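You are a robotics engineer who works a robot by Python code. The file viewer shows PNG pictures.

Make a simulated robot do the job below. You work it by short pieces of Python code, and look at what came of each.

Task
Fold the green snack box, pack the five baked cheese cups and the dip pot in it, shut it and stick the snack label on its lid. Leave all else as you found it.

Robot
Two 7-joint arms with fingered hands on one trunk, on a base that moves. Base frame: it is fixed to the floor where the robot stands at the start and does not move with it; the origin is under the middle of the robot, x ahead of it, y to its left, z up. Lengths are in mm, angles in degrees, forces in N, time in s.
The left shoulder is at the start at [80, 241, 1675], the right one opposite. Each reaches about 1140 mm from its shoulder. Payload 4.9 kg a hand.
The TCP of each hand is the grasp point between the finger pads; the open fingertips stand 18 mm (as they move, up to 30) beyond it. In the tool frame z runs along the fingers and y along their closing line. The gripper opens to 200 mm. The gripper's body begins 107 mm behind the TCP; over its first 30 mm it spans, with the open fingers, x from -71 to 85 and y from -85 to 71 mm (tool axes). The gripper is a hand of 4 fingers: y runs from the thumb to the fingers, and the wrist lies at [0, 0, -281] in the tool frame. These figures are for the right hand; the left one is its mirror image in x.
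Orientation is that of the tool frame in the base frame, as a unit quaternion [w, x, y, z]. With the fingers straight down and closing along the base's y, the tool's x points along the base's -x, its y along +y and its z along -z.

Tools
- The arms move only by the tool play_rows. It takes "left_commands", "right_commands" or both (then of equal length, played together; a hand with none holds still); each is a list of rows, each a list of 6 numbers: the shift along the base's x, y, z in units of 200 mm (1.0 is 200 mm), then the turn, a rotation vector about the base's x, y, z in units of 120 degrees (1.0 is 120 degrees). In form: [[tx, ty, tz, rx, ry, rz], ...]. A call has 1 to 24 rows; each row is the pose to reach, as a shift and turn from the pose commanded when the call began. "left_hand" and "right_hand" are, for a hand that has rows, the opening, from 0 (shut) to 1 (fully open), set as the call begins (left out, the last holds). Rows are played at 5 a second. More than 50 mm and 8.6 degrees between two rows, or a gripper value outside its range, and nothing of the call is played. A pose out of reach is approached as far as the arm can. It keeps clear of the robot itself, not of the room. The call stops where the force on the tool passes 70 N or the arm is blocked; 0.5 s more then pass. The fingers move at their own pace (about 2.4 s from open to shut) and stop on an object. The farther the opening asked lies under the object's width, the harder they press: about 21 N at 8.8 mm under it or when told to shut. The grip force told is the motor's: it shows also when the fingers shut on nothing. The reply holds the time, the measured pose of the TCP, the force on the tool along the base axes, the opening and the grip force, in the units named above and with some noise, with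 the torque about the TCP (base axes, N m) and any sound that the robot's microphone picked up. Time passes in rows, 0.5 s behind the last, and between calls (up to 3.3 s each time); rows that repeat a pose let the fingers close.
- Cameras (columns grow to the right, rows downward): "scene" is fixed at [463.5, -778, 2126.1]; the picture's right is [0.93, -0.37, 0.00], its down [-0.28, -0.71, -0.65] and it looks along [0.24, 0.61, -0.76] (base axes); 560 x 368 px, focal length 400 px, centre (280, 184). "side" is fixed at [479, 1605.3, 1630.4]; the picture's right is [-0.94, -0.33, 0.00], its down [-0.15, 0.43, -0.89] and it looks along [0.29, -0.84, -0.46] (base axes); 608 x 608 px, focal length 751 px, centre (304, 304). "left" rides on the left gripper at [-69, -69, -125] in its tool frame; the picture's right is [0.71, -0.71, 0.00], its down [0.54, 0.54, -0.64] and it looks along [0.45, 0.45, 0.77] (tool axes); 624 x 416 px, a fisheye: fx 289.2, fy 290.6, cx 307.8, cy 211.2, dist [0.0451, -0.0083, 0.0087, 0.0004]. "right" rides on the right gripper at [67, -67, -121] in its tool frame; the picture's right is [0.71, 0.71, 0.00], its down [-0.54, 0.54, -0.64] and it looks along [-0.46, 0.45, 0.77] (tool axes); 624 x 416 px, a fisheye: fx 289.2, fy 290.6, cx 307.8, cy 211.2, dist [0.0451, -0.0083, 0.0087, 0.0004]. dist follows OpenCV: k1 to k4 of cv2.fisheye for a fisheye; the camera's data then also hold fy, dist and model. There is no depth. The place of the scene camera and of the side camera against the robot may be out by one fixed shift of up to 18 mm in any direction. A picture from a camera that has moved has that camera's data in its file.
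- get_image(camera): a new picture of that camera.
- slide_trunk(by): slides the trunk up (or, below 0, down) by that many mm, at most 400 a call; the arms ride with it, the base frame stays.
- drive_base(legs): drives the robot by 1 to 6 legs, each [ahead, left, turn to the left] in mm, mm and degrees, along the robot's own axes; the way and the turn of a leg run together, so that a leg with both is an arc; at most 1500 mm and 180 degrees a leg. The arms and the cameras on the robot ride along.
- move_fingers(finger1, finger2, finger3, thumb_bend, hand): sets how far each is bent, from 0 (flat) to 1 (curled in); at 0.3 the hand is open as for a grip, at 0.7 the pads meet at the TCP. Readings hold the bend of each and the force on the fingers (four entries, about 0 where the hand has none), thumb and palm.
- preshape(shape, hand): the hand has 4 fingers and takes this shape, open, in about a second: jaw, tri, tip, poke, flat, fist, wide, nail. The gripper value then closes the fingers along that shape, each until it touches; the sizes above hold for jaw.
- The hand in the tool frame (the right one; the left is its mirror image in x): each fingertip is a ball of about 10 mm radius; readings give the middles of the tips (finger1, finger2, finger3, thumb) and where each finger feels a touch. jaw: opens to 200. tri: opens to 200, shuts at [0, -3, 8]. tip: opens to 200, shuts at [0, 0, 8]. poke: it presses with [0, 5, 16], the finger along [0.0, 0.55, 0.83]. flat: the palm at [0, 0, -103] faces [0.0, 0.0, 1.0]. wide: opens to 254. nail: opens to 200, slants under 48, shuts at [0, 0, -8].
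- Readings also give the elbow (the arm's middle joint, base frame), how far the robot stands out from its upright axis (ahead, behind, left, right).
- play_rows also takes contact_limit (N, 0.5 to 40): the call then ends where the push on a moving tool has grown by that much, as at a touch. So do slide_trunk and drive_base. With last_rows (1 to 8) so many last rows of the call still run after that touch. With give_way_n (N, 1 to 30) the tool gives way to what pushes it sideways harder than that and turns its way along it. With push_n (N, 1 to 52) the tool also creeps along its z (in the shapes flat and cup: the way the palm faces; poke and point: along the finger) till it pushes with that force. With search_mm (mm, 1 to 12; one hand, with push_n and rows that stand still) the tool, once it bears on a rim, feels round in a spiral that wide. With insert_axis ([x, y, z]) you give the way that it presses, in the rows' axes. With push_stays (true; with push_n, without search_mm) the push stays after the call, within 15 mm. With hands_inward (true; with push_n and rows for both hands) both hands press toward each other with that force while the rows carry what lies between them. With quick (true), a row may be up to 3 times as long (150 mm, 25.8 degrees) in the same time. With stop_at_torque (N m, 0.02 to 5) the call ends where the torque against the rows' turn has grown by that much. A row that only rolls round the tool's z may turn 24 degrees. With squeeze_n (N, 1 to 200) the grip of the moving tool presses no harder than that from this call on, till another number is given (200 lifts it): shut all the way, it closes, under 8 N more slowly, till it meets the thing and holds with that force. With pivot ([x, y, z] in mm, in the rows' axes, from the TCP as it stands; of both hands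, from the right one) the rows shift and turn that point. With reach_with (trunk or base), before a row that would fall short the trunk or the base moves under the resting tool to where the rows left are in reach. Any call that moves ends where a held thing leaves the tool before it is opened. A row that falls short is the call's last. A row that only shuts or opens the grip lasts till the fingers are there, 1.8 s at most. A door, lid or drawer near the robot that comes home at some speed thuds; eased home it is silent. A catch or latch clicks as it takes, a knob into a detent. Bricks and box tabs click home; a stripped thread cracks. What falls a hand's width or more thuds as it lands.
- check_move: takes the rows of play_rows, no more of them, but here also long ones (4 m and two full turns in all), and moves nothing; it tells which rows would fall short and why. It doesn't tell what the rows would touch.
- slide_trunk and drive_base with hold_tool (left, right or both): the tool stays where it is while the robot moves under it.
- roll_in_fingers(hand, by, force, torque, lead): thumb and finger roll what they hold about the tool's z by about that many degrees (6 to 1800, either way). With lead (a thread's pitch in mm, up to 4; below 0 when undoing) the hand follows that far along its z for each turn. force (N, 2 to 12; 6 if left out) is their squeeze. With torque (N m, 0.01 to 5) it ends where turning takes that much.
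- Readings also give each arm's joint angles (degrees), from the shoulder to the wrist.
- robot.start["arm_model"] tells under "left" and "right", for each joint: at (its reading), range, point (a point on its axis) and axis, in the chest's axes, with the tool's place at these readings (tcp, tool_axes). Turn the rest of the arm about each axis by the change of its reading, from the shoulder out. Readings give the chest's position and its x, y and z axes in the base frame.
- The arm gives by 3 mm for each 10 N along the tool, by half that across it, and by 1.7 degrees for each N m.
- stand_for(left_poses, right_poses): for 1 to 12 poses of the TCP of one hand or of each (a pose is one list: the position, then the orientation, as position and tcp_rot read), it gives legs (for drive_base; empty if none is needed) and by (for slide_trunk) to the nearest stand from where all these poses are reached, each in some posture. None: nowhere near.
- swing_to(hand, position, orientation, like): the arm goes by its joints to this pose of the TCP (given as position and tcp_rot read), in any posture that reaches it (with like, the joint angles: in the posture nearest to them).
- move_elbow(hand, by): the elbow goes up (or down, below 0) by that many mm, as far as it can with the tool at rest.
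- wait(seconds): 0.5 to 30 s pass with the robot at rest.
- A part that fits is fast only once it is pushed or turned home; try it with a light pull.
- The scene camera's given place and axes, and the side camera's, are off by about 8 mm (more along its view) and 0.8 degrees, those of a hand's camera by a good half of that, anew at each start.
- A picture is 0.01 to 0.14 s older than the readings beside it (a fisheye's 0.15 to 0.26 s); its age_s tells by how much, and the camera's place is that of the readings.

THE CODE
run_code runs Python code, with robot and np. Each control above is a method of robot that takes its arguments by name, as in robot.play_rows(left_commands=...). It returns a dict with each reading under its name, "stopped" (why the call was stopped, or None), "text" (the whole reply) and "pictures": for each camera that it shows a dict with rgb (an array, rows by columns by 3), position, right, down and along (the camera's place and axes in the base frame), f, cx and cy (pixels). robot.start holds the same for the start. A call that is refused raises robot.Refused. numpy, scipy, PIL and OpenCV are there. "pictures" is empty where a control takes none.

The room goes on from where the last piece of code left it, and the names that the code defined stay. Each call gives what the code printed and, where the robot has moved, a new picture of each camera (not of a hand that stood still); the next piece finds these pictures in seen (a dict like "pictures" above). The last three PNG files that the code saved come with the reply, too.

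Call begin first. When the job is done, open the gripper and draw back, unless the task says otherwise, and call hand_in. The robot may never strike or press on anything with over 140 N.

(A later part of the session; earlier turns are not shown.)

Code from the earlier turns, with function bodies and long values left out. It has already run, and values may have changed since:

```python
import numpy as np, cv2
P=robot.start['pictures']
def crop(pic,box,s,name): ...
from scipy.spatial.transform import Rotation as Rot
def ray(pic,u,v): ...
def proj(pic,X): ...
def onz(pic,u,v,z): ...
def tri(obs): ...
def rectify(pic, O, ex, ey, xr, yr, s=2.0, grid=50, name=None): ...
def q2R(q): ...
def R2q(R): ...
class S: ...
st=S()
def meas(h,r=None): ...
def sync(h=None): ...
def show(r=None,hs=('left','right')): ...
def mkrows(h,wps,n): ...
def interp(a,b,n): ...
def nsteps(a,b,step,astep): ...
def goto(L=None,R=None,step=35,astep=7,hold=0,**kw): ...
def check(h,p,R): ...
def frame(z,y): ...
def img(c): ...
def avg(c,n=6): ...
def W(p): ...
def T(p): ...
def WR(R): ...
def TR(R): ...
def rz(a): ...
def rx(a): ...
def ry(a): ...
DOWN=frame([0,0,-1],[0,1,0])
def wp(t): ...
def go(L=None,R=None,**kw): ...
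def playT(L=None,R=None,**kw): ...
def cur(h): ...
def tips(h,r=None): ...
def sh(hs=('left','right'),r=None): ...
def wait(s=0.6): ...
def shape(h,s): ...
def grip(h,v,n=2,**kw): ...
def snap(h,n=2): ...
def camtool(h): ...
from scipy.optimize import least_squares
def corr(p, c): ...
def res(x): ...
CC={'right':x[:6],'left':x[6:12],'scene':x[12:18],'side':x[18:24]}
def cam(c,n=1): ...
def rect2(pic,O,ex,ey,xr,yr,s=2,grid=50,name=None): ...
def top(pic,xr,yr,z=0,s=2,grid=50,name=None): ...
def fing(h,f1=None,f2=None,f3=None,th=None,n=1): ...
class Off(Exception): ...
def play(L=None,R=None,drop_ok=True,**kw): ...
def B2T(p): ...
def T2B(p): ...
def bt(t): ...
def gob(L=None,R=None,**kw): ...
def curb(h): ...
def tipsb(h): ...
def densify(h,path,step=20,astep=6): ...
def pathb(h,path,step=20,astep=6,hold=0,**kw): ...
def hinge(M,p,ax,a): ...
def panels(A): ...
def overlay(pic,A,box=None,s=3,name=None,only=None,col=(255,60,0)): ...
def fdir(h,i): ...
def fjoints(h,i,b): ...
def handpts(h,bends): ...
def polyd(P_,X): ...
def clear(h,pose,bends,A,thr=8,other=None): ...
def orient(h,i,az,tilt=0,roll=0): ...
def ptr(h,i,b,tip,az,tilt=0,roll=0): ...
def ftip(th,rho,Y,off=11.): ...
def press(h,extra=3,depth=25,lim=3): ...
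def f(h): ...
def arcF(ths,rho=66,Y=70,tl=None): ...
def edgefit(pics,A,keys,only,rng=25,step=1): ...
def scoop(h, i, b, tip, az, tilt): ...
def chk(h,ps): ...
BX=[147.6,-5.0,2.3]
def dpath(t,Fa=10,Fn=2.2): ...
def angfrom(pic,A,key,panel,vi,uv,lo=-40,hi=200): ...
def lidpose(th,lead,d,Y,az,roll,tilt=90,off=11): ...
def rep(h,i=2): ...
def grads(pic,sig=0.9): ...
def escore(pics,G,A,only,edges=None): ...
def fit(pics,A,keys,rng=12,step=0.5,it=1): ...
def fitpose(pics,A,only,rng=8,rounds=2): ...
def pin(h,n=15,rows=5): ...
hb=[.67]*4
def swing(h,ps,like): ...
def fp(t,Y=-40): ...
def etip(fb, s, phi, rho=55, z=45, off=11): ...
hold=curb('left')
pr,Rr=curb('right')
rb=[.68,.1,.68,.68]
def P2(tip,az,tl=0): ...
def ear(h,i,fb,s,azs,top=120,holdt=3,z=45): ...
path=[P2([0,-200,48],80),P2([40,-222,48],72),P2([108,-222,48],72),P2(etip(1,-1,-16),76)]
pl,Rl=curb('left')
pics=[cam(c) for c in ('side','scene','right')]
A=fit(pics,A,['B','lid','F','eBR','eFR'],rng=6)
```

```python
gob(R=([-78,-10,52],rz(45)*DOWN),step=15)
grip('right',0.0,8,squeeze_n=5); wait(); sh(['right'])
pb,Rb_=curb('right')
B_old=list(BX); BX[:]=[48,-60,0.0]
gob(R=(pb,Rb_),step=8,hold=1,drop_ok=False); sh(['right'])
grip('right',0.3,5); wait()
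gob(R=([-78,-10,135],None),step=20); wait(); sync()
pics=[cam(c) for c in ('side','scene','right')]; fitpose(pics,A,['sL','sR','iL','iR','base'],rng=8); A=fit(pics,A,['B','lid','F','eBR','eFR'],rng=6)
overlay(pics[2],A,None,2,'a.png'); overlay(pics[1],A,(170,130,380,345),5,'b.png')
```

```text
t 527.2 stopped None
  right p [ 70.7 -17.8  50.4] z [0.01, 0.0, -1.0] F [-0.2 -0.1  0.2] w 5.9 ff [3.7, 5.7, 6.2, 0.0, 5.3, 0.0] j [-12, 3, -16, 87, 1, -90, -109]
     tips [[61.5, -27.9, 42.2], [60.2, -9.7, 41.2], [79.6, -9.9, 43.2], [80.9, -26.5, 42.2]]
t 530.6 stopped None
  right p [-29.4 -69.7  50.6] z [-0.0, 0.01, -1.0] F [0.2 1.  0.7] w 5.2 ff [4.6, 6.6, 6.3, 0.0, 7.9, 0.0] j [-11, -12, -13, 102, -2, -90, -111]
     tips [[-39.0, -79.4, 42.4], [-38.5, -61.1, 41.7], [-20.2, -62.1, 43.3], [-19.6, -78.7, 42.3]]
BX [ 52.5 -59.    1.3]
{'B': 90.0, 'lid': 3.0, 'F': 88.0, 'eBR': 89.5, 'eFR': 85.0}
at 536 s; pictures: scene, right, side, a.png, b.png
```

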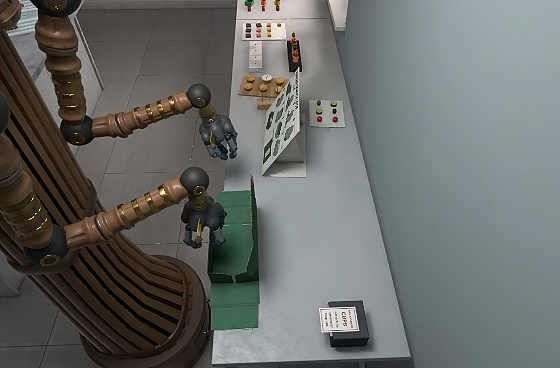

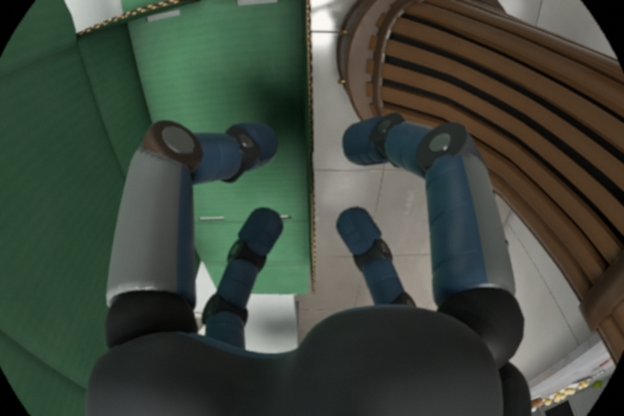

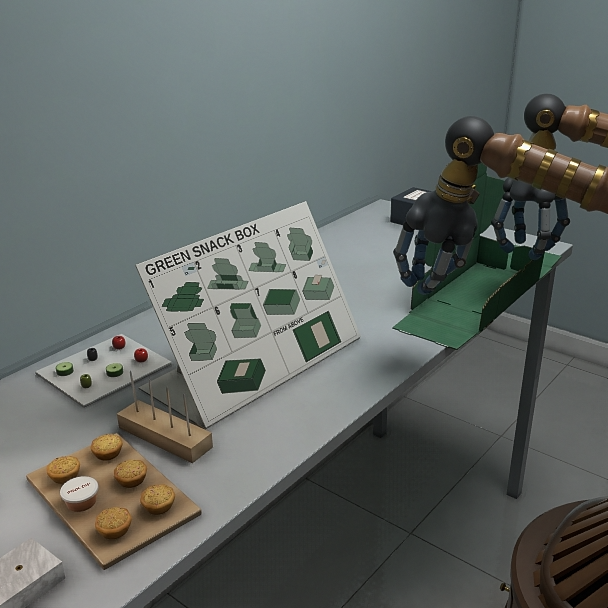

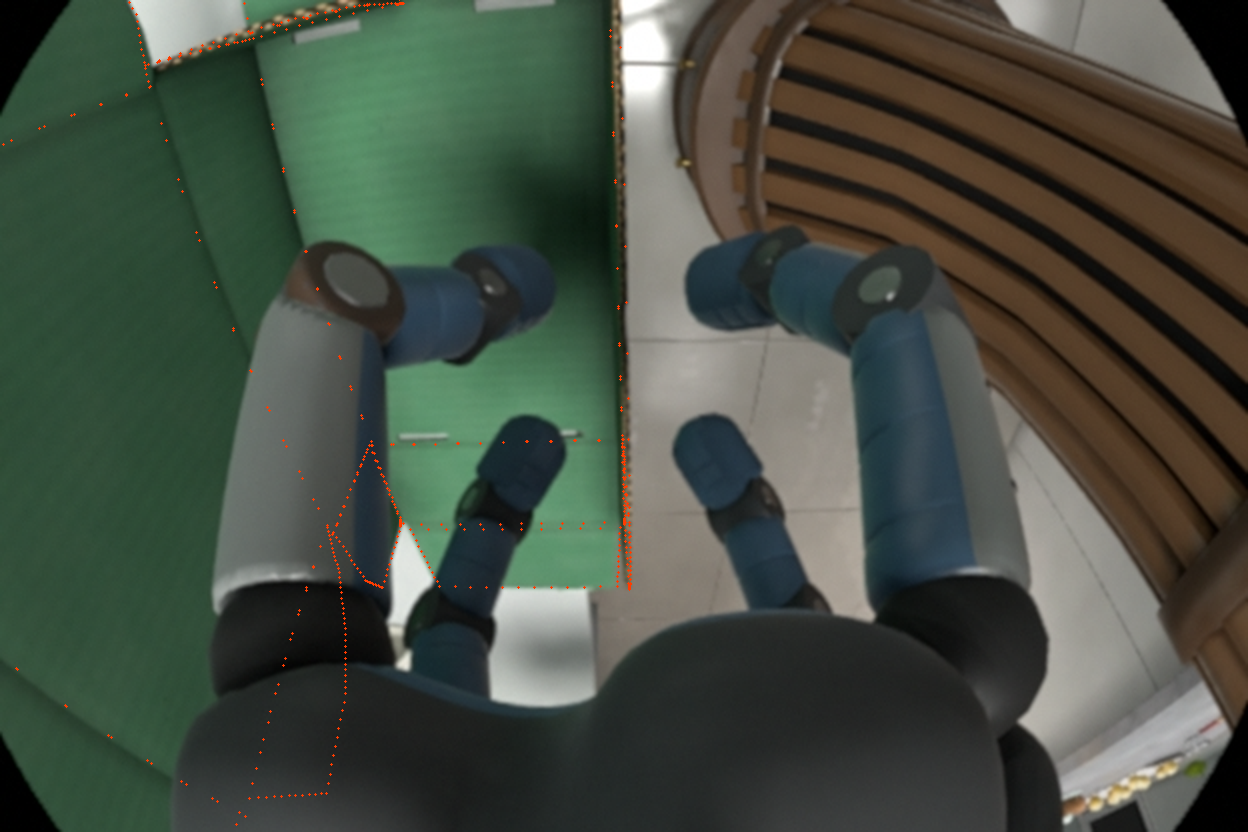

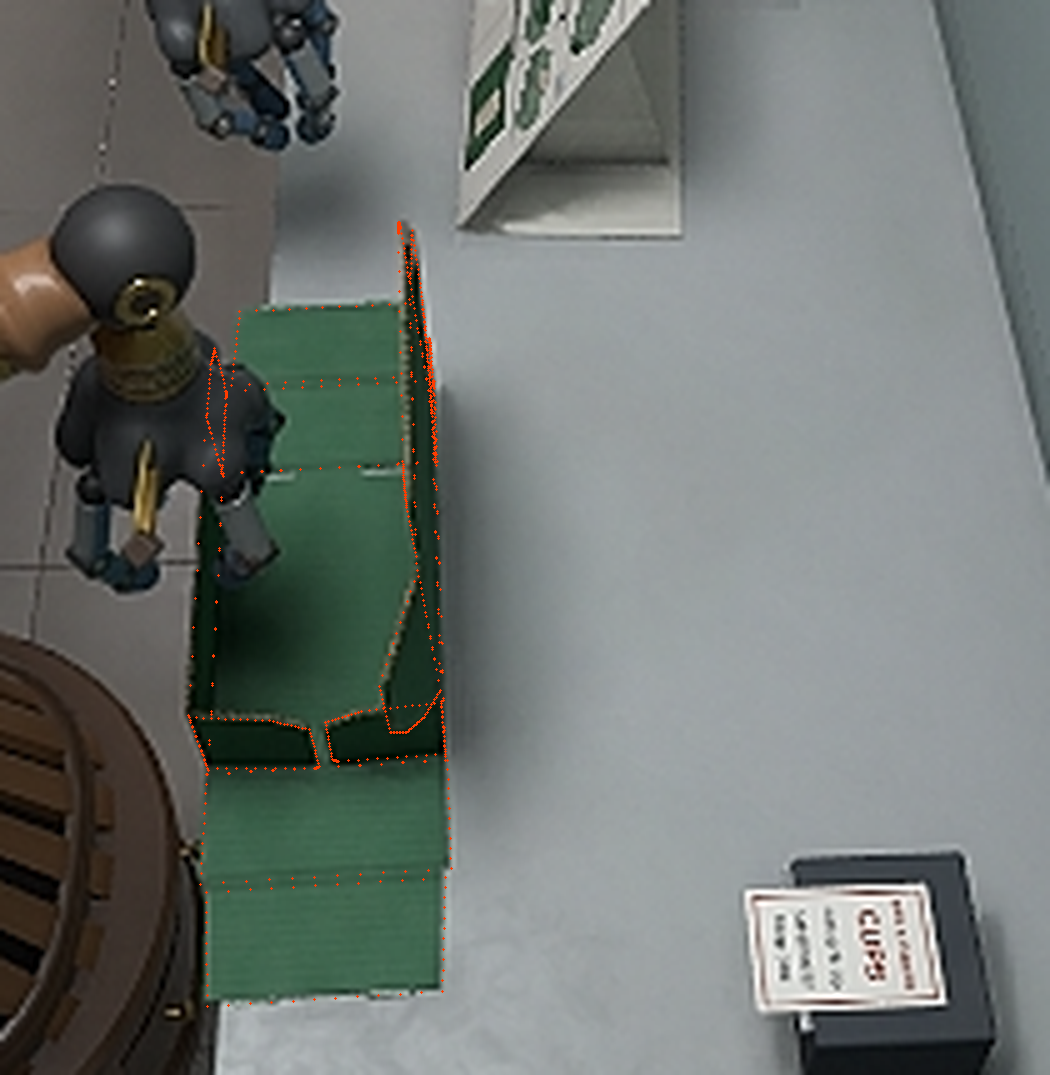

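```python
grip('right',0.08,4,squeeze_n=200)
hold=(np.array([-2,-40,22.]),rz(45)*DOWN); hb=[.67]*4
print(clear('right',hold,hb,A,thr=15))
pathb('right',[(np.array([-8,-40,125]),hold[1]),(hold[0]+[0,0,8],hold[1])],step=20); wait(); sync('right'); press('right',2); pin('right',22)
lb=[.1,.68,.68,.68]; fing('left',*lb,n=2)
def P1(tip,az,tl=0): return ptr('left',0,.1,tip,az,tl)
gob(L=P1([-110,195,130],-75,0)); wait(); sync('left'); sh()
for fb,key,azs in ((-1,'eFL',(-75,-85)),(1,'eBL',(-80,-72))):
    for phi in (-14,0,30,60,90,120):
        az=np.interp(phi,[0,90],azs); ps=P1(etip(fb,1,phi),az,0)
        print(key,phi,clear('left',ps,lb,dict(A,**{key:max(phi,0)},**({'eFL':88} if fb>0 else {})),thr=15,other=('right',hold,hb)),chk('left',ps))
```

```text
f1.2-base:2 f2.2-base:2 f3.2-base:2 f4.2-base:2 body-lid:11 f1.2-table:4 f2.2-table:4 f3.2-table:4 f4.2-table:4
  >> stopped in row 6 (right hand): the force on the tool changed by as much as was asked
touch at [ 49.7 -97.1  22.2]
t 550.5 stopped None
  left p [-99.8 266.2 121.4] z [-0.0, -0.0, -1.0] F [ 0.2 -0.2 -0. ] w 124.6 ff [0.1, 0.0, 0.1, 0.0, 0.1, 0.0] j [10, -25, -3, 122, -1, -97, 8]
     tips [[-61.5, 133.9, 130.4], [-86.1, 269.5, 112.4], [-103.5, 280.7, 113.6], [-114.6, 262.5, 113.7]]
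  right p [ 51.  -98.3  22.3] z [0.0, -0.0, -1.0] F [-4.  -1.2 21.9] w 15.9 ff [8.4, 6.9, 3.0, 0.0, 3.8, 0.0] j [-9, -3, -10, 89, -1, -87, -118]
     tips [[38.8, -111.6, 13.9], [37.9, -85.4, 14.5], [62.9, -85.1, 14.4], [63.8, -110.6, 14.0]]
eFL -14 f1.2-eFL:11 every row is in reach
eFL 0 f1.2-eFL:-2 every row is in reach
eFL 30 f1.2-eFL:-2 every row is in reach
eFL 60 f1.2-eFL:-1 every row is in reach
eFL 90 f1.2-eFL:-0 every row is in reach
eFL 120 f1.2-eFL:0 every row is in reach
eBL -14 f1.1-eBL:10 body-board2:-4 every row is in reach
eBL 0 f1.1-eBL:-3 body-board2:8 every row is in reach
eBL 30 f1.2-eBL:-0 every row is in reach
eBL 60 f1.2-eBL:-0 every row is in reach
eBL 90 f1.2-eBL:-0 every row is in reach
eBL 120 f1.2-eBL:-0 every row is in reach
at 550 s; pictures: scene, right, left, side
```

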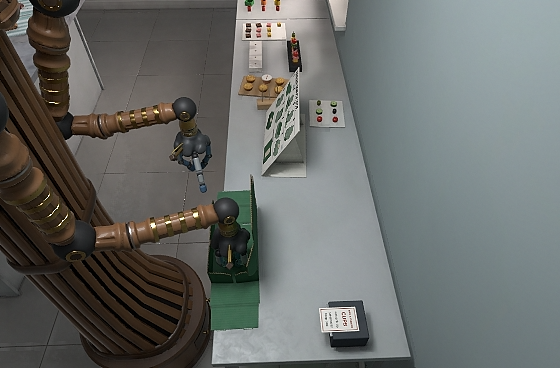

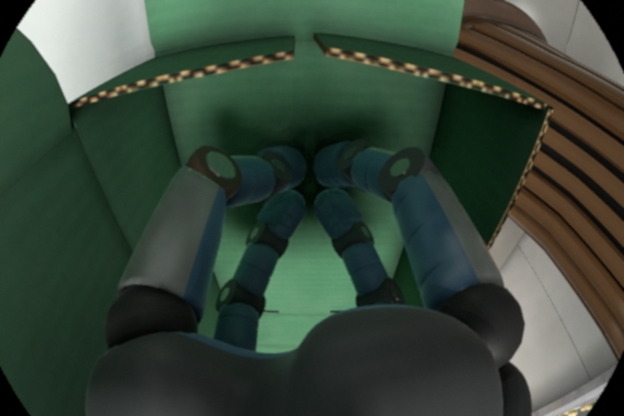

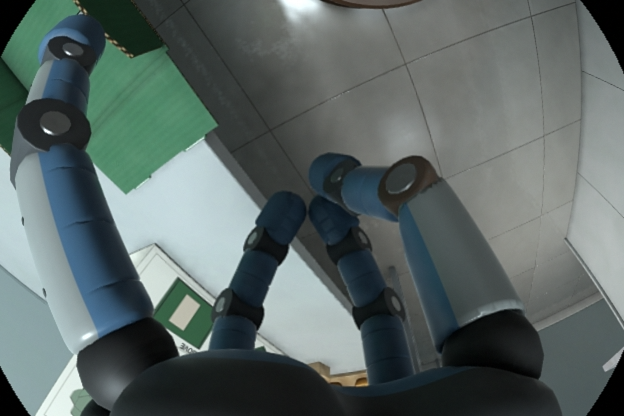

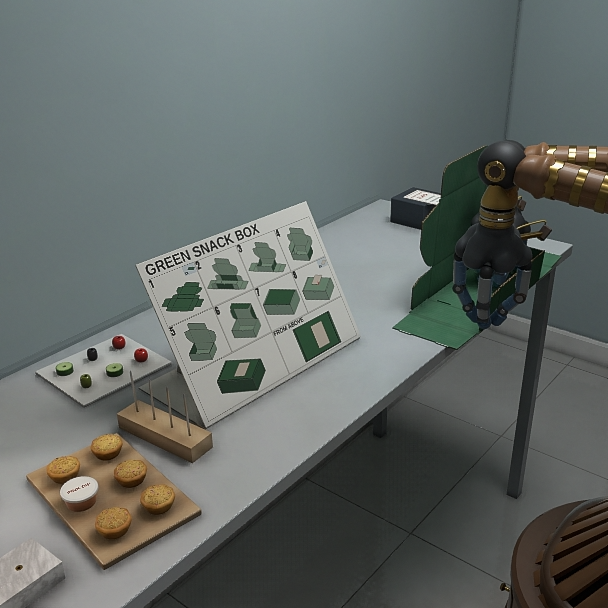

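```python
s0=corr(P['scene'],CC['scene']); d0=corr(P['side'],CC['side'])
for a,b in [((200+308/5,150+130/5),(360,337.5)),((288,107),(306.3,200.8)),((299,68),(135.7,264))]: X_,e_=tri([(s0,*a),(d0,*b)]); print(T(X_),e_)
print(T(onz(d0,206.5,427.5,861)))
pathb('left',[P1(etip(-1,1,-16)+[0,0,40],-75),P1(etip(-1,1,-16),-75)],step=20)
ear('left',0,-1,1,(-75,-85),top=119)
path=[P1([0,200,48],-80),P1([40,224,48],-62),P1([106,224,48],-58),P1(etip(1,1,-16),-66)]
for ps in path: print(clear('left',ps,lb,dict(A,eFL=88),thr=15))
```

```text
[151.1 306.9   2.9] [0.4290670904619564, 0.429067090461946]
[251.5 373.3 302.9] [15.207781983376794, 15.20778198337713]
[330.1 709.8 262. ] [0.9701177909197458, 0.9701177909198434]
[182.5 716.4   0.5]
  tip [-27.9 106.3  44.1] F [ 0.3  0.8 -0. ] ff [0.8, 0.0, 0.1, 0.0, 0.1, 0.0] oth [-2.1 -0.1 21. ]
  tip [-34.  151.   45.3] F [ 0.6 -0.6  0. ] ff [0.1, 0.0, 0.1, 0.0, 0.0, 0.0] oth [-2.1 -0.1 21.6]



f1.1-eBL:8
at 563 s; pictures: scene, left, side
```

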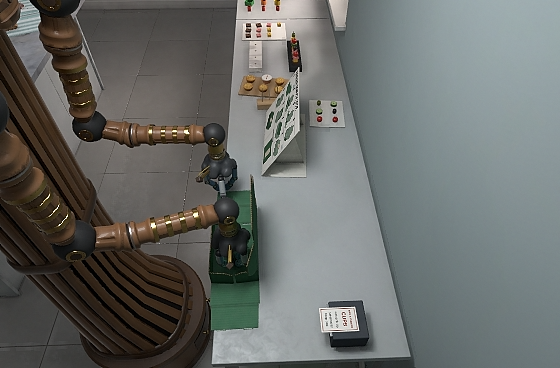

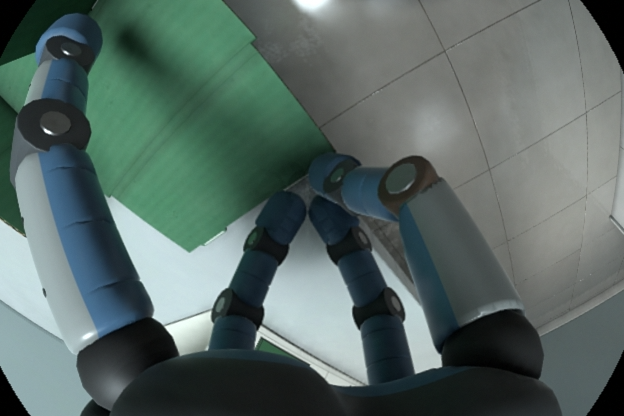

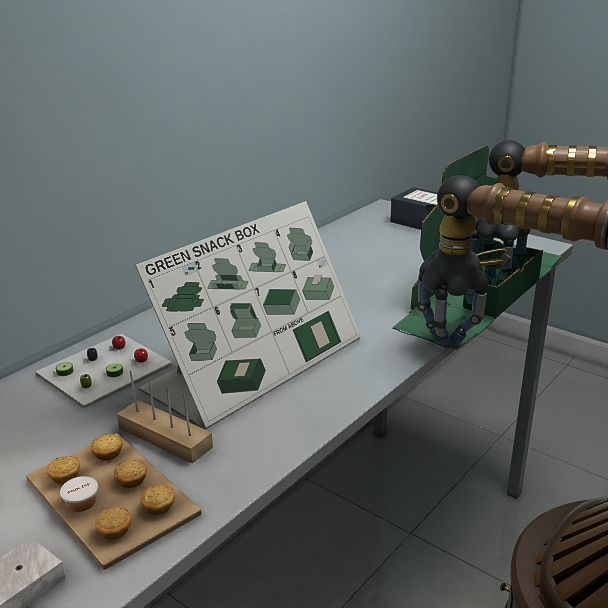

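```python
OBST={'table':([-4,-450,-35],[598,2000,0]),'disp':([328,-415,0],[478,-288,72]),'board':([148,292,0],[350,720,50]),'board2':([178,298,50],[350,720,110]),'board3':([210,295,110],[350,720,180]),'board4':([250,292,180],[350,720,270])}
pathb('left',path,step=18)
ear('left',0,1,1,(-68,-72),top=118)
pathb('left',[P1([10,200,60],-70),P1([-120,220,110],-30)],step=25); wait(); sync('left')
pics=[cam(c) for c in ('side','scene','left','right')]; A=fit(pics,dict(A,eFL=86,eBL=86),['eFL','eBL','B','F','eBR','eFR'],rng=10,it=2)
overlay(pics[0],A,(370,130,590,360),5,'a.png'); overlay(pics[2],A,None,2,'b.png'); overlay(pics[1],A,(170,160,300,345),6,'c.png')
```

```text
tip [ 27.6 105.5  45.6] F [-0.2  0.7  0.3] ff [0.9, 0.0, 0.0, 0.0, 0.0, 0.0] oth [-2.  -0.1 21.2]
  tip [ 34.6 151.6  44.5] F [ 0.5 -0.  -0.1] ff [0.1, 0.1, 0.1, 0.0, 0.1, 0.0] oth [-2.   0.9 21.9]
{'eFL': 93.5, 'eBL': 94.5, 'B': 90.5, 'F': 94.0, 'eBR': 86.0, 'eFR': 85.0}
at 578 s; pictures: scene, left, side, a.png, b.png, c.png
```

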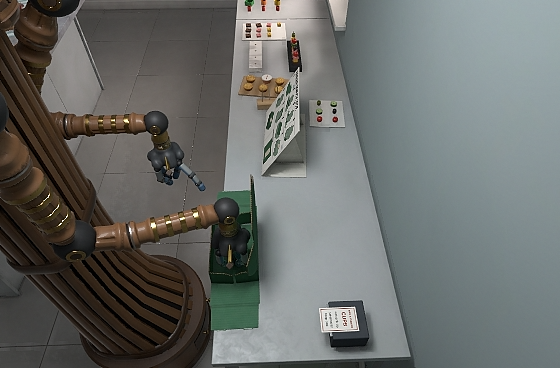

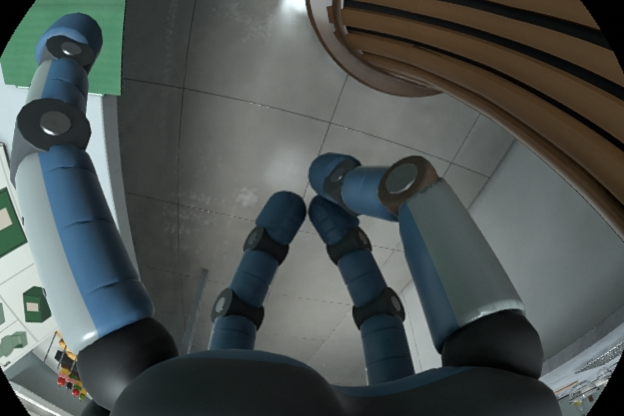

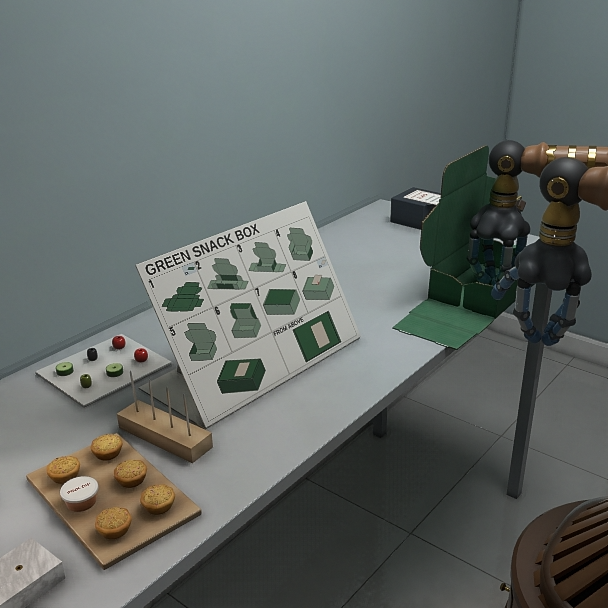

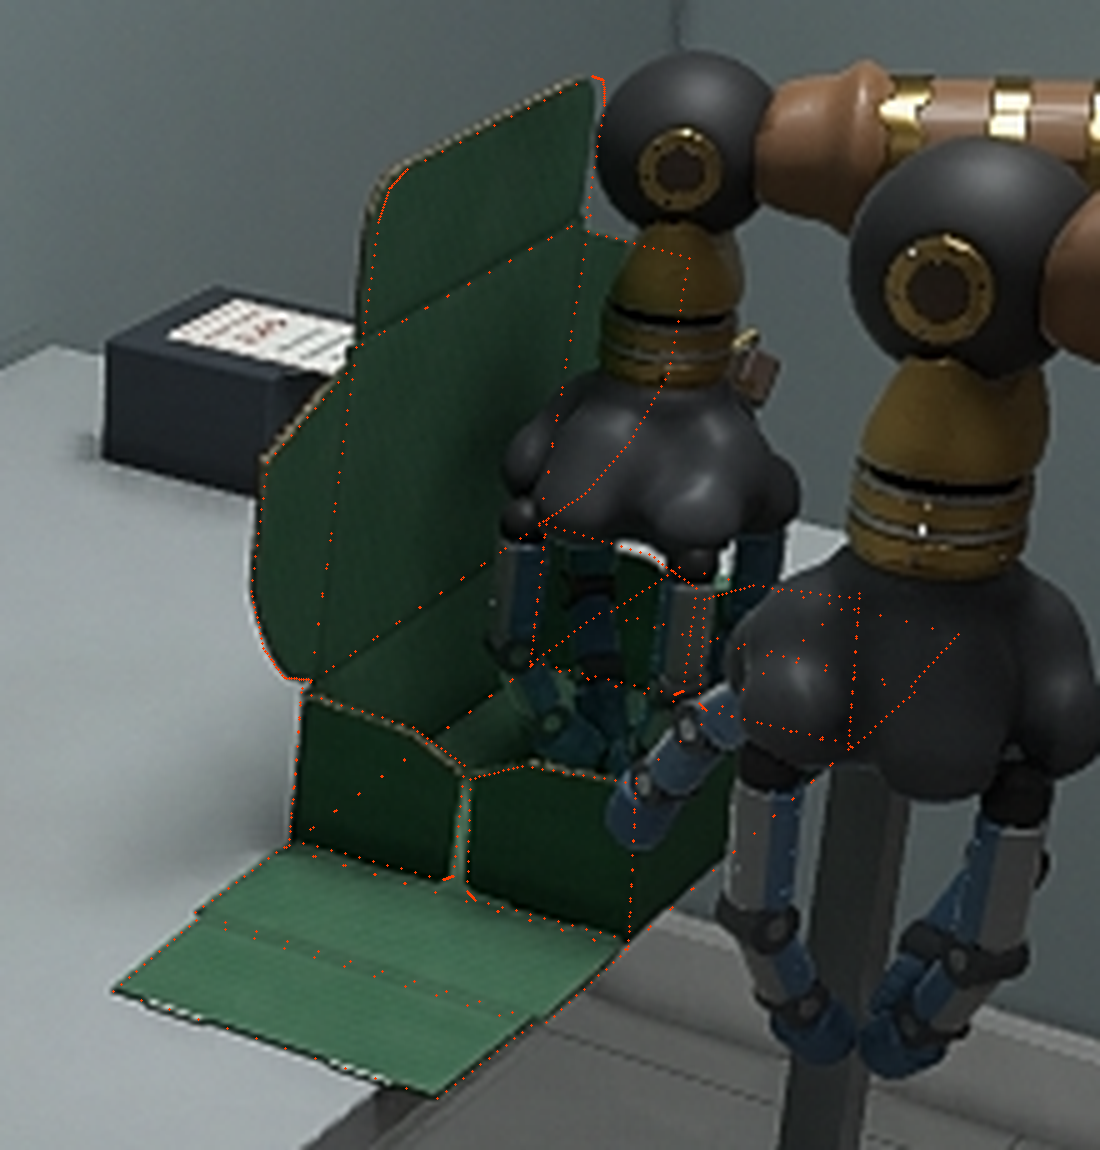

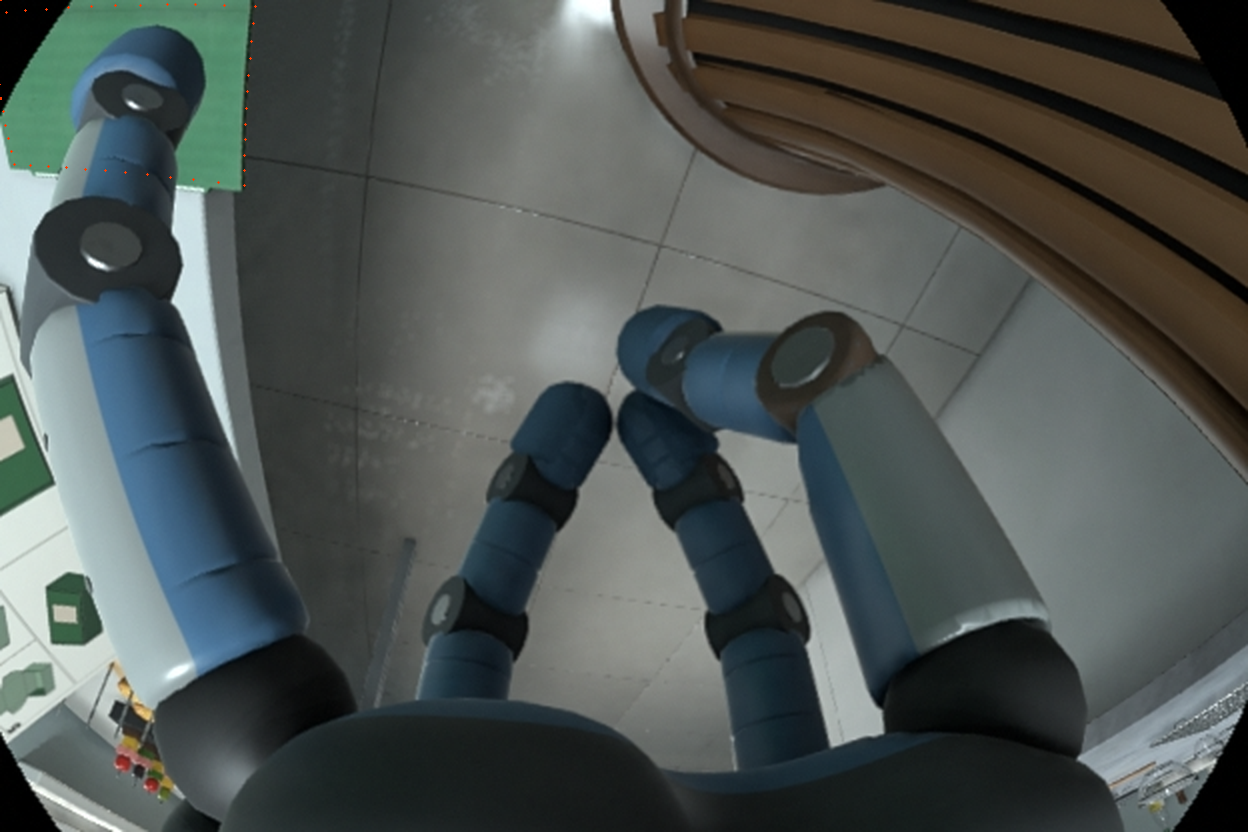

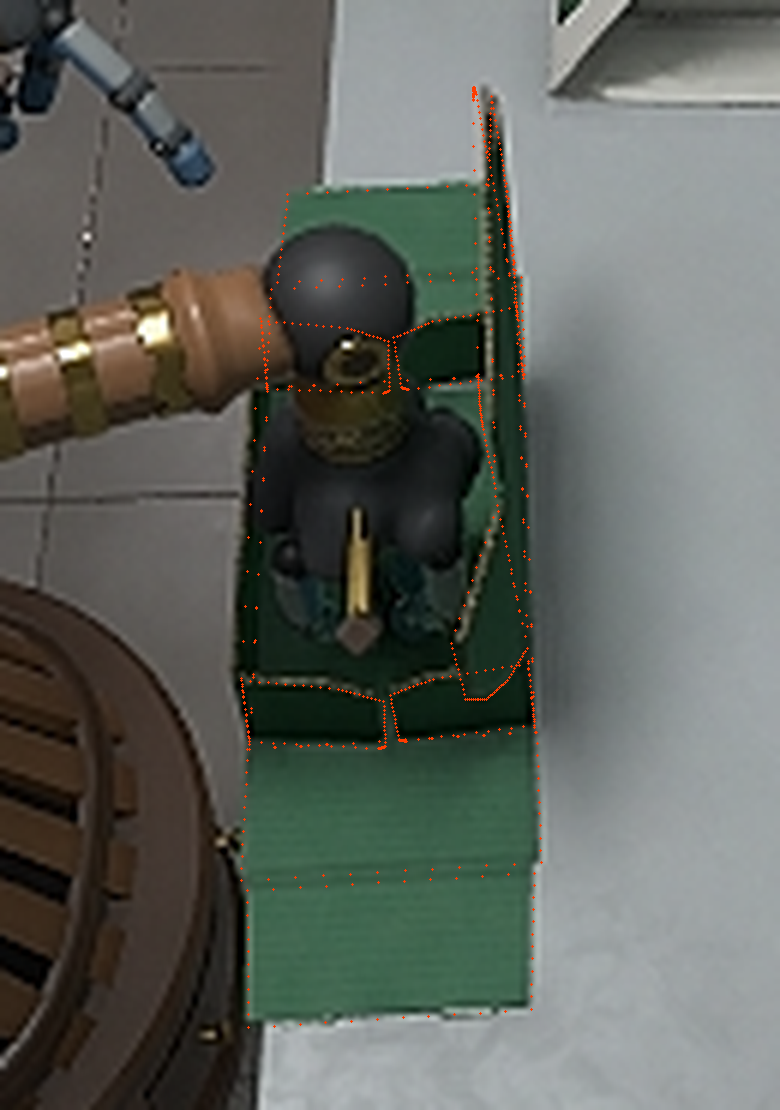

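```python
pa=[P1([-50,75,125],-80,-15),P1([-50,75,64],-80,-15),P1([-75,75,64],-80,-15)]
pb_=[P1([45,75,125],-40,-15),P1([55,75,68],-40,-15),P1([77,75,68],-40,-15)]
for ps in pa+pb_: print(clear('left',ps,lb,A,thr=12,other=('right',hold,hb)),'|',chk('left',ps))
def stip(s,th,rho,X,off=11):
    t=np.radians(th); return np.array([X,s*(126+rho*np.cos(t)+off*np.sin(t)),.8+rho*np.sin(t)-off*np.cos(t)])
for th,tl in [(-10,25),(0,25),(20,25),(45,20),(70,12),(92,10)]:
    ps=P1(stip(1,th,65,-68),-15,tl); print(th,clear('left',ps,lb,dict(A,sL=max(th,0)),thr=12,other=('right',hold,hb)),'|',chk('left',ps))
```

```text
| every row is in reach
 | every row is in reach
f1.2-F:-10 | every row is in reach
 | every row is in reach
cam-other:10 | every row is in reach
f1.2-B:-7 f1.2-lid:-5 body-dL:7 cam-other:10 | every row is in reach
-10 f1.1-sL:-3 f1.1-iL:9 f1.2-table:5 | every row is in reach
0 f1.2-sL:-10 f1.2-iL:5 f1.2-table:5 | every row is in reach
20 f1.2-sL:-9 f1.1-iL:2 f1.2-table:10 | every row is in reach
45 f1.1-sL:-7 f1.1-iL:-2 | every row is in reach
70 f1.2-sL:-2 f1.1-iL:-2 | every row is in reach
92 f1.2-F:2 f1.2-eFL:1 f1.2-sL:-0 f1.2-iL:4 | every row is in reach
at 578 s; pictures: scene, side
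```

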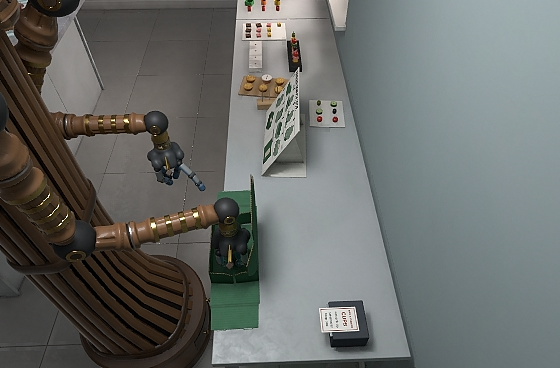

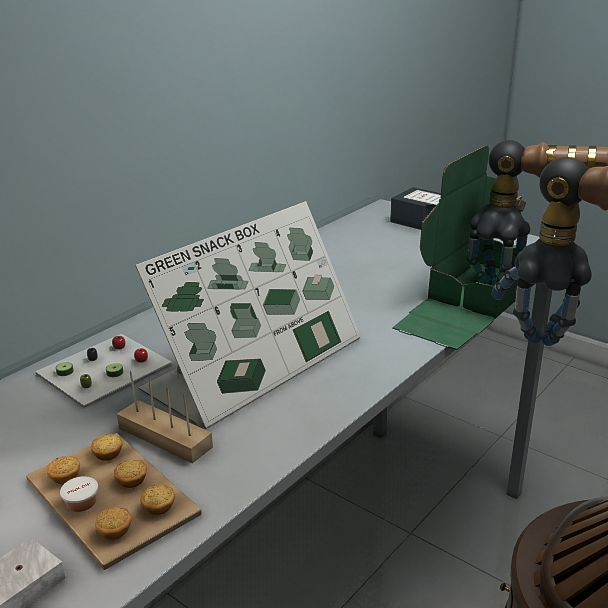

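```python
pa=[P1([-50,80,125],-80,-15),P1([-50,80,64],-80,-15),P1([-74.5,80,64],-80,-15)]
pb_=[P1([40,92,125],-40,-15),P1([55,92,68],-40,-15),P1([76,92,68],-40,-15)]
pathb('left',pa[:2],step=20); pathb('left',pa[2:],step=6,hold=4); rep('left',0); pathb('left',[pa[1],pa[0]],step=20)
pathb('left',pb_[:2],step=20); pathb('left',pb_[2:],step=6,hold=4); rep('left',0); pathb('left',[pb_[1],pb_[0],P1([-110,200,125],-30,0)],step=20); wait()
pics=[cam(c) for c in ('side','scene','right')]; A=fit(pics,dict(A,F=88,B=86,lid=0),['F','B','lid','eFL','eBL','eBR','eFR'],rng=8,it=2)
overlay(pics[0],A,(370,130,590,360),5,'a.png'); overlay(pics[2],A,None,2,'b.png'); overlay(pics[1],A,(170,160,300,345),6,'c.png')
```

```text
tip [-72.5  78.5  66.7] F [0.3 0.2 0. ] ff [0.6, 0.0, 0.0, 0.1, 0.0, 0.0] oth [-0.9 -0.1 22.1]
  tip [75.6 90.5 69.6] F [-0.7  0.2 -0.2] ff [0.8, 0.0, 0.1, 0.0, 0.0, 0.1] oth [-0.7 -0.  20.7]
{'F': 88.5, 'B': 86.0, 'lid': 3.5, 'eFL': 91.0, 'eBL': 91.0, 'eBR': 85.0, 'eFR': 84.0}
at 597 s; pictures: scene, left, side, a.png, b.png, c.png
```

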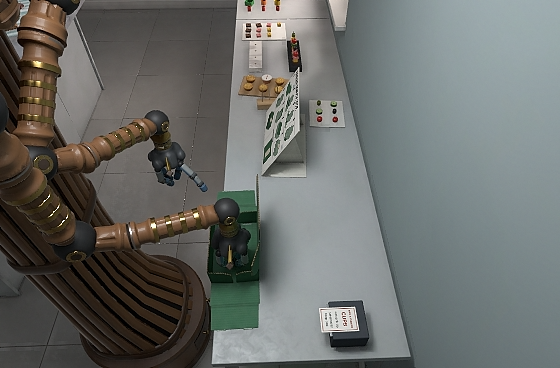

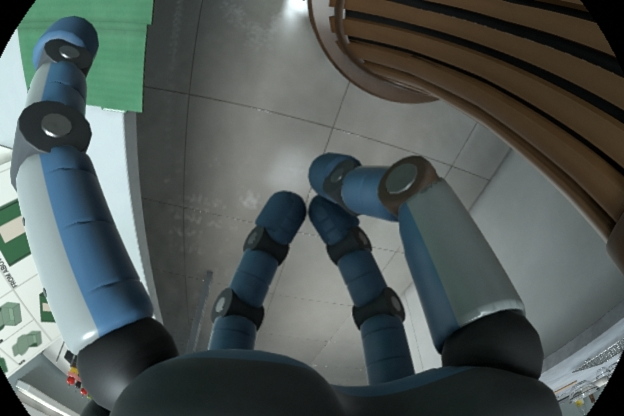

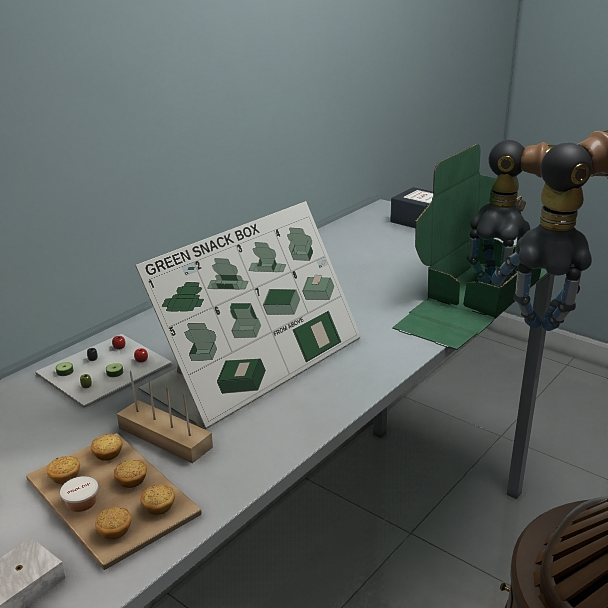

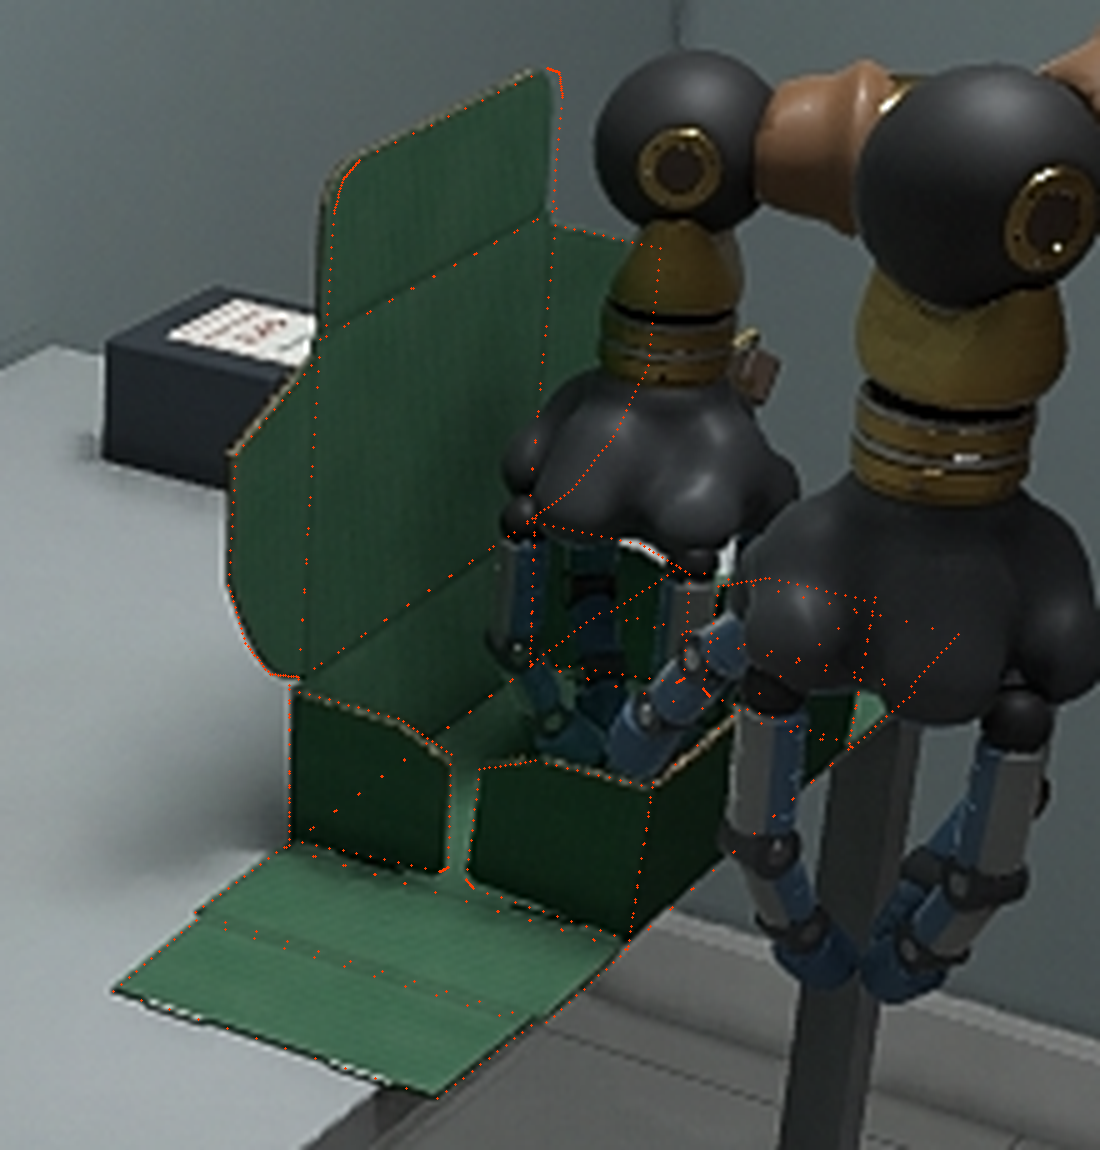

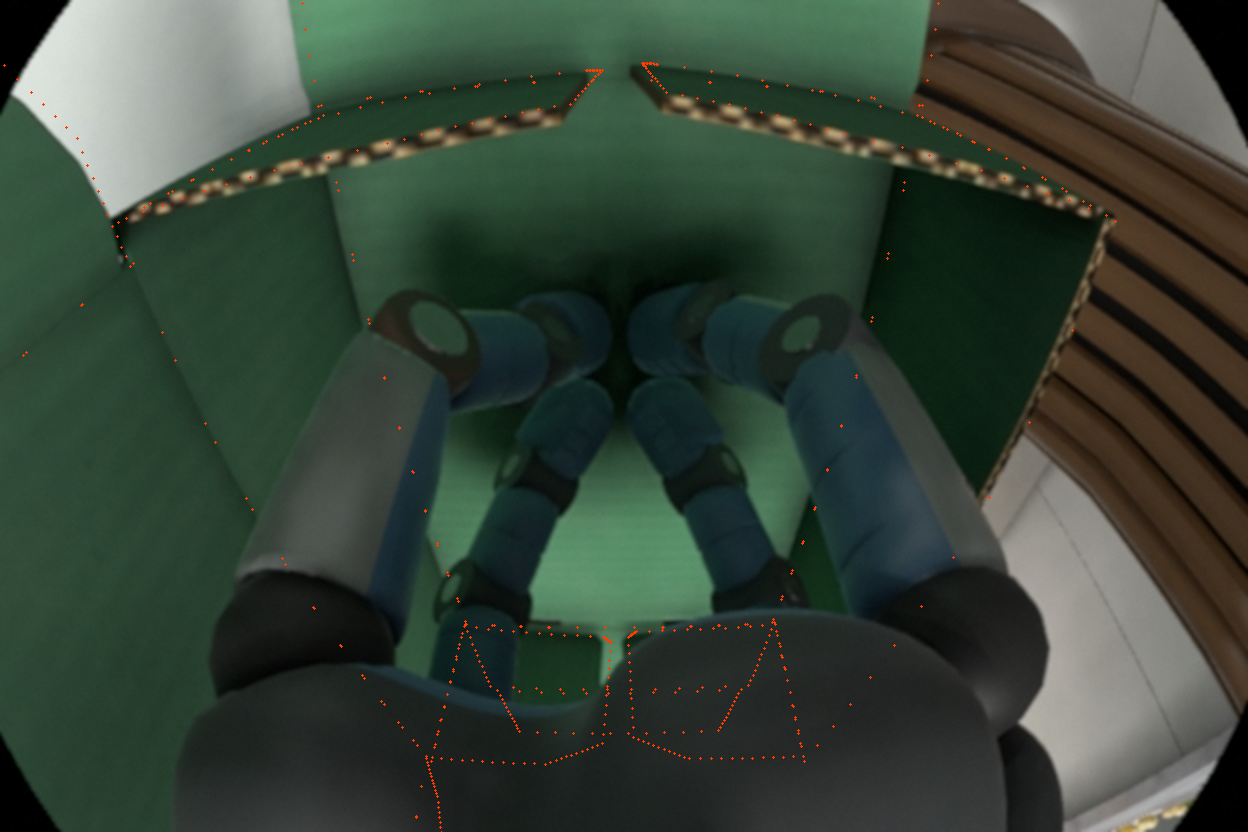

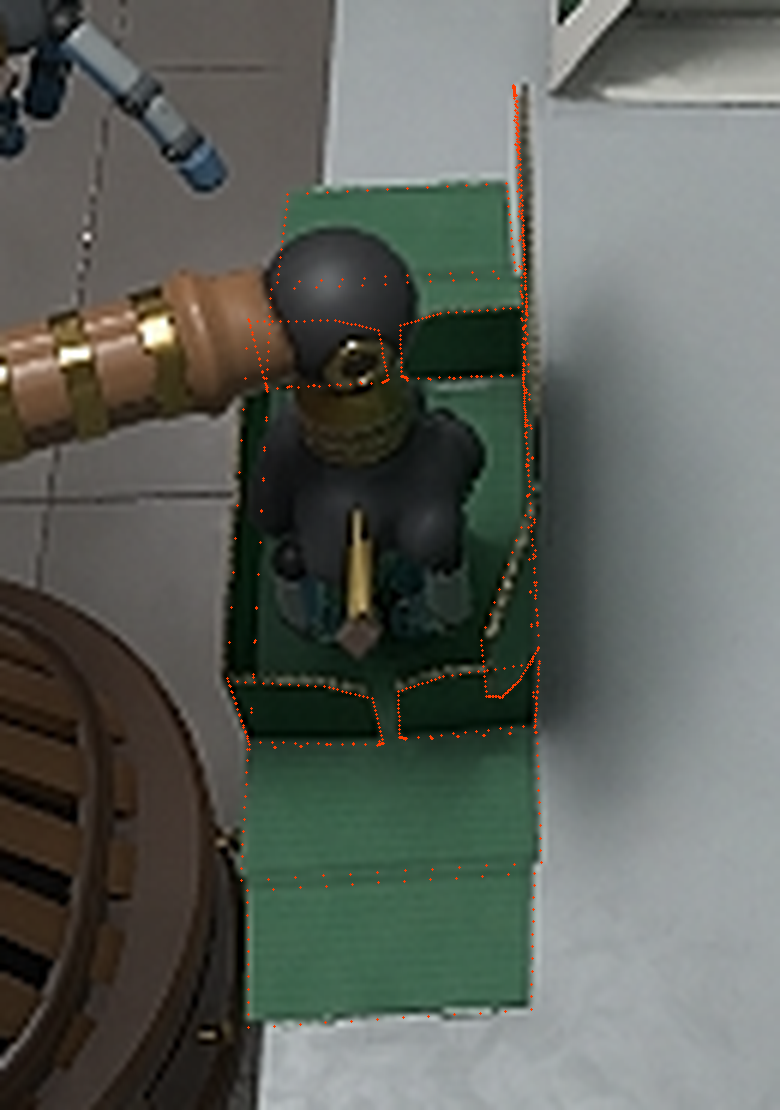

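```python
A['lid']=1
sh(['left']); print(T(st.r['left_elbow']))
swing('left',P1([-130,200,90],-18,20),[0,-25,0,110,0,-65,60])
pathb('left',[P1([-115,192,-10],-15,25),P1([-100,192,-28],-15,25)],step=20); wait(); sync('left')
pathb('left',[P1([-70,192,-24],-15,25)],step=6,hold=1); rep('left',0)
pathb('left',[P1([-70,192,-5],-15,25),P1(stip(1,15,66,-69),-15,25)],step=5,hold=1); rep('left',0)
pathb('left',[P1(stip(1,t,66,-66),-15,np.interp(t,[20,45,70,92],[25,20,12,10])) for t in (25,35,45)],step=6,hold=1); rep('left',0)
overlay(cam('side'),dict(A,sL=45),(370,130,590,360),5,'a.png')
```

```text
t 597.1 stopped None
  left p [-182.6  204.1  118.4] z [0.0, -0.0, -1.0] F [-0.6  0.1 -0.1] w 127.2 ff [0.1, 0.0, 0.0, 0.1, 0.0, 0.0] j [79, -57, -27, 128, -23, -75, 4]
     tips [[-59.3, 138.8, 129.2], [-175.1, 216.1, 109.5], [-195.4, 211.8, 110.5], [-190.5, 191.0, 110.6]]
[-411.8 -113.   544.4]
Traceback (most recent call last):
  File "code60", line 4, in <module>
    swing('left',P1([-130,200,90],-18,20),[0,-25,0,110,0,-65,60])
    ~~~~~^^^^^^^^^^^^^^^^^^^^^^^^^^^^^^^^^^^^^^^^^^^^^^^^^^^^^^^^
  File "code48", line 3, in swing
    ps=bt(ps); st.r=robot.swing_to(hand=h,position=[float(v) for v in W(ps[0])],orientation=R2q(WR(ps[1])),like=like); s_=st.r['stopped']; wait(); sync(h)
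                    ~~~~~~~~~~~~~~^^^^^^^^^^^^^^^^^^^^^^^^^^^^^^^^^^^^^^^^^^^^^^^^^^^^^^^^^^^^^^^^^^^^^^^^^^^^^^^^^^^
Refused: it found no way there; nothing moved
at 597 s; pictures: scene, side
```

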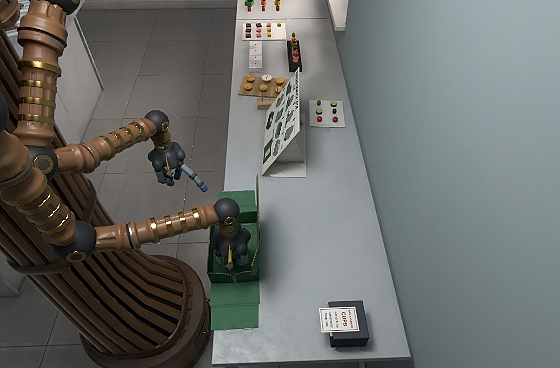

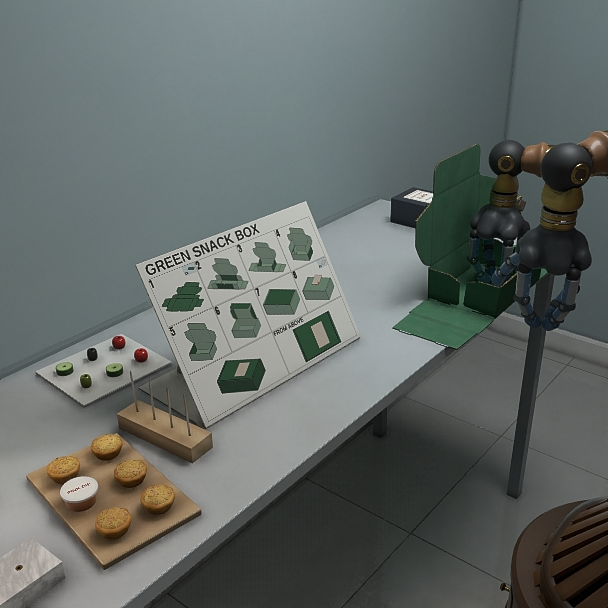

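```python
AM=robot.start['arm_model']
def fk(h,q,r=None):
    r=r or st.r; m=AM[h]; pts=[np.array(p,float) for p in m['point']]+[np.array(m['tcp'],float)]; ax=[np.array(a,float) for a in m['axis']]; TA_=np.array(m['tool_axes'],float).T
    for i in range(7):
        Rm=Rot.from_rotvec(np.radians(q[i]-m['at'][i])*ax[i]/np.linalg.norm(ax[i])).as_matrix()
        for k in range(i+1,8): pts[k]=pts[i]+Rm@(pts[k]-pts[i])
        for k in range(i+1,7): ax[k]=Rm@ax[k]
        TA_=Rm@TA_
    C=np.array(r['chest axes'],float).T; c=np.array(r['chest position'],float)
    return [c+C@p for p in pts],Rot.from_matrix(C@TA_)
def ik(h,ps,q0=None,j3=0,w=0.05):
    ps=bt(ps); p=W(ps[0]); R=WR(ps[1]); lo,hi=np.array(AM[h]['range'],float).T; best=None
    for j7 in ([q0[6]] if q0 is not None else [-120,0,120]):
        q=np.array(q0 if q0 is not None else [0,0,0,95,0,-80,j7],float)
        def res(q):
            P_,Rq=fk(h,q); return np.r_[P_[7]-p,300*(Rq*R.inv()).as_rotvec(),w*(q[2]-j3),w*.5*q[0],w*.3*q[4]]
        s=least_squares(res,np.clip(q,lo+3,hi-3),bounds=(lo+2,hi-2))
        if best is None or s.cost<best.cost: best=s
    return np.round(best.x,1),float(np.linalg.norm(best.fun[:6])),T(fk(h,best.x)[0][3])
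print(T(fk('left',st.r['left_joint angles'])[0][7]),T(st.r['left_position']))
print(ik('left',curb('left'))); print(ik('left',P1([-130,200,90],-18,20))); print(ik('left',P1([-70,192,-24],-15,25))); print(ik('left',P1([-70,192,-24],-35,25)))
st.r=robot.move_elbow(hand='left',by=-150); wait(); sync('left'); sh(); print(T(st.r['left_elbow']))
```

```text
[-186.7  203.6  119.3] [-182.6  204.1  118.4]
(array([ -5.3, -36.3,  -2.8, 127. ,  -1.7, -90.9,  68.5]), 0.001481916869655496, array([-593.6,  257.7,  431.4]))
(array([ -3. , -47.3,  -4.6, 116.3,   0.6, -49.6,  78.2]), 0.0020601794777619733, array([-663.9,  250.4,  482.9]))
(array([ -5.1, -33.4,  -5.4,  90.6,  -1.5, -32.5,  86. ]), 0.0025047921636359508, array([-574.6,  253.3,  420.6]))
(array([  2.5, -30.5,   2.3,  89.6,  24.8, -41.8,  35.7]), 0.0033091186540022653, array([-554.1,  232. ,  410.2]))
t 598.5 stopped None
  left p [-182.8  203.9  118.4] z [0.0, -0.0, -1.0] F [-0.1 -0.   0.2] w 127.2 ff [0.0, 0.0, 0.1, 0.1, 0.1, 0.0] j [79, -57, -27, 128, -23, -75, 4]
     tips [[-59.6, 138.6, 129.2], [-175.4, 215.9, 109.5], [-195.7, 211.6, 110.5], [-190.7, 190.8, 110.6]]
  right p [ 53.7 -98.2  22.3] z [0.0, -0.0, -1.0] F [-1.  -0.6 23. ] w 16.0 ff [13.1, 5.5, 4.3, 0.0, 1.0, 0.1] j [-9, -2, -10, 89, -1, -87, -117]
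     tips [[41.0, -111.5, 14.7], [40.4, -85.9, 14.2], [65.0, -85.2, 14.1], [66.4, -111.4, 14.5]]
[-411.8 -113.   544.4]
at 598 s; pictures: scene, side
```

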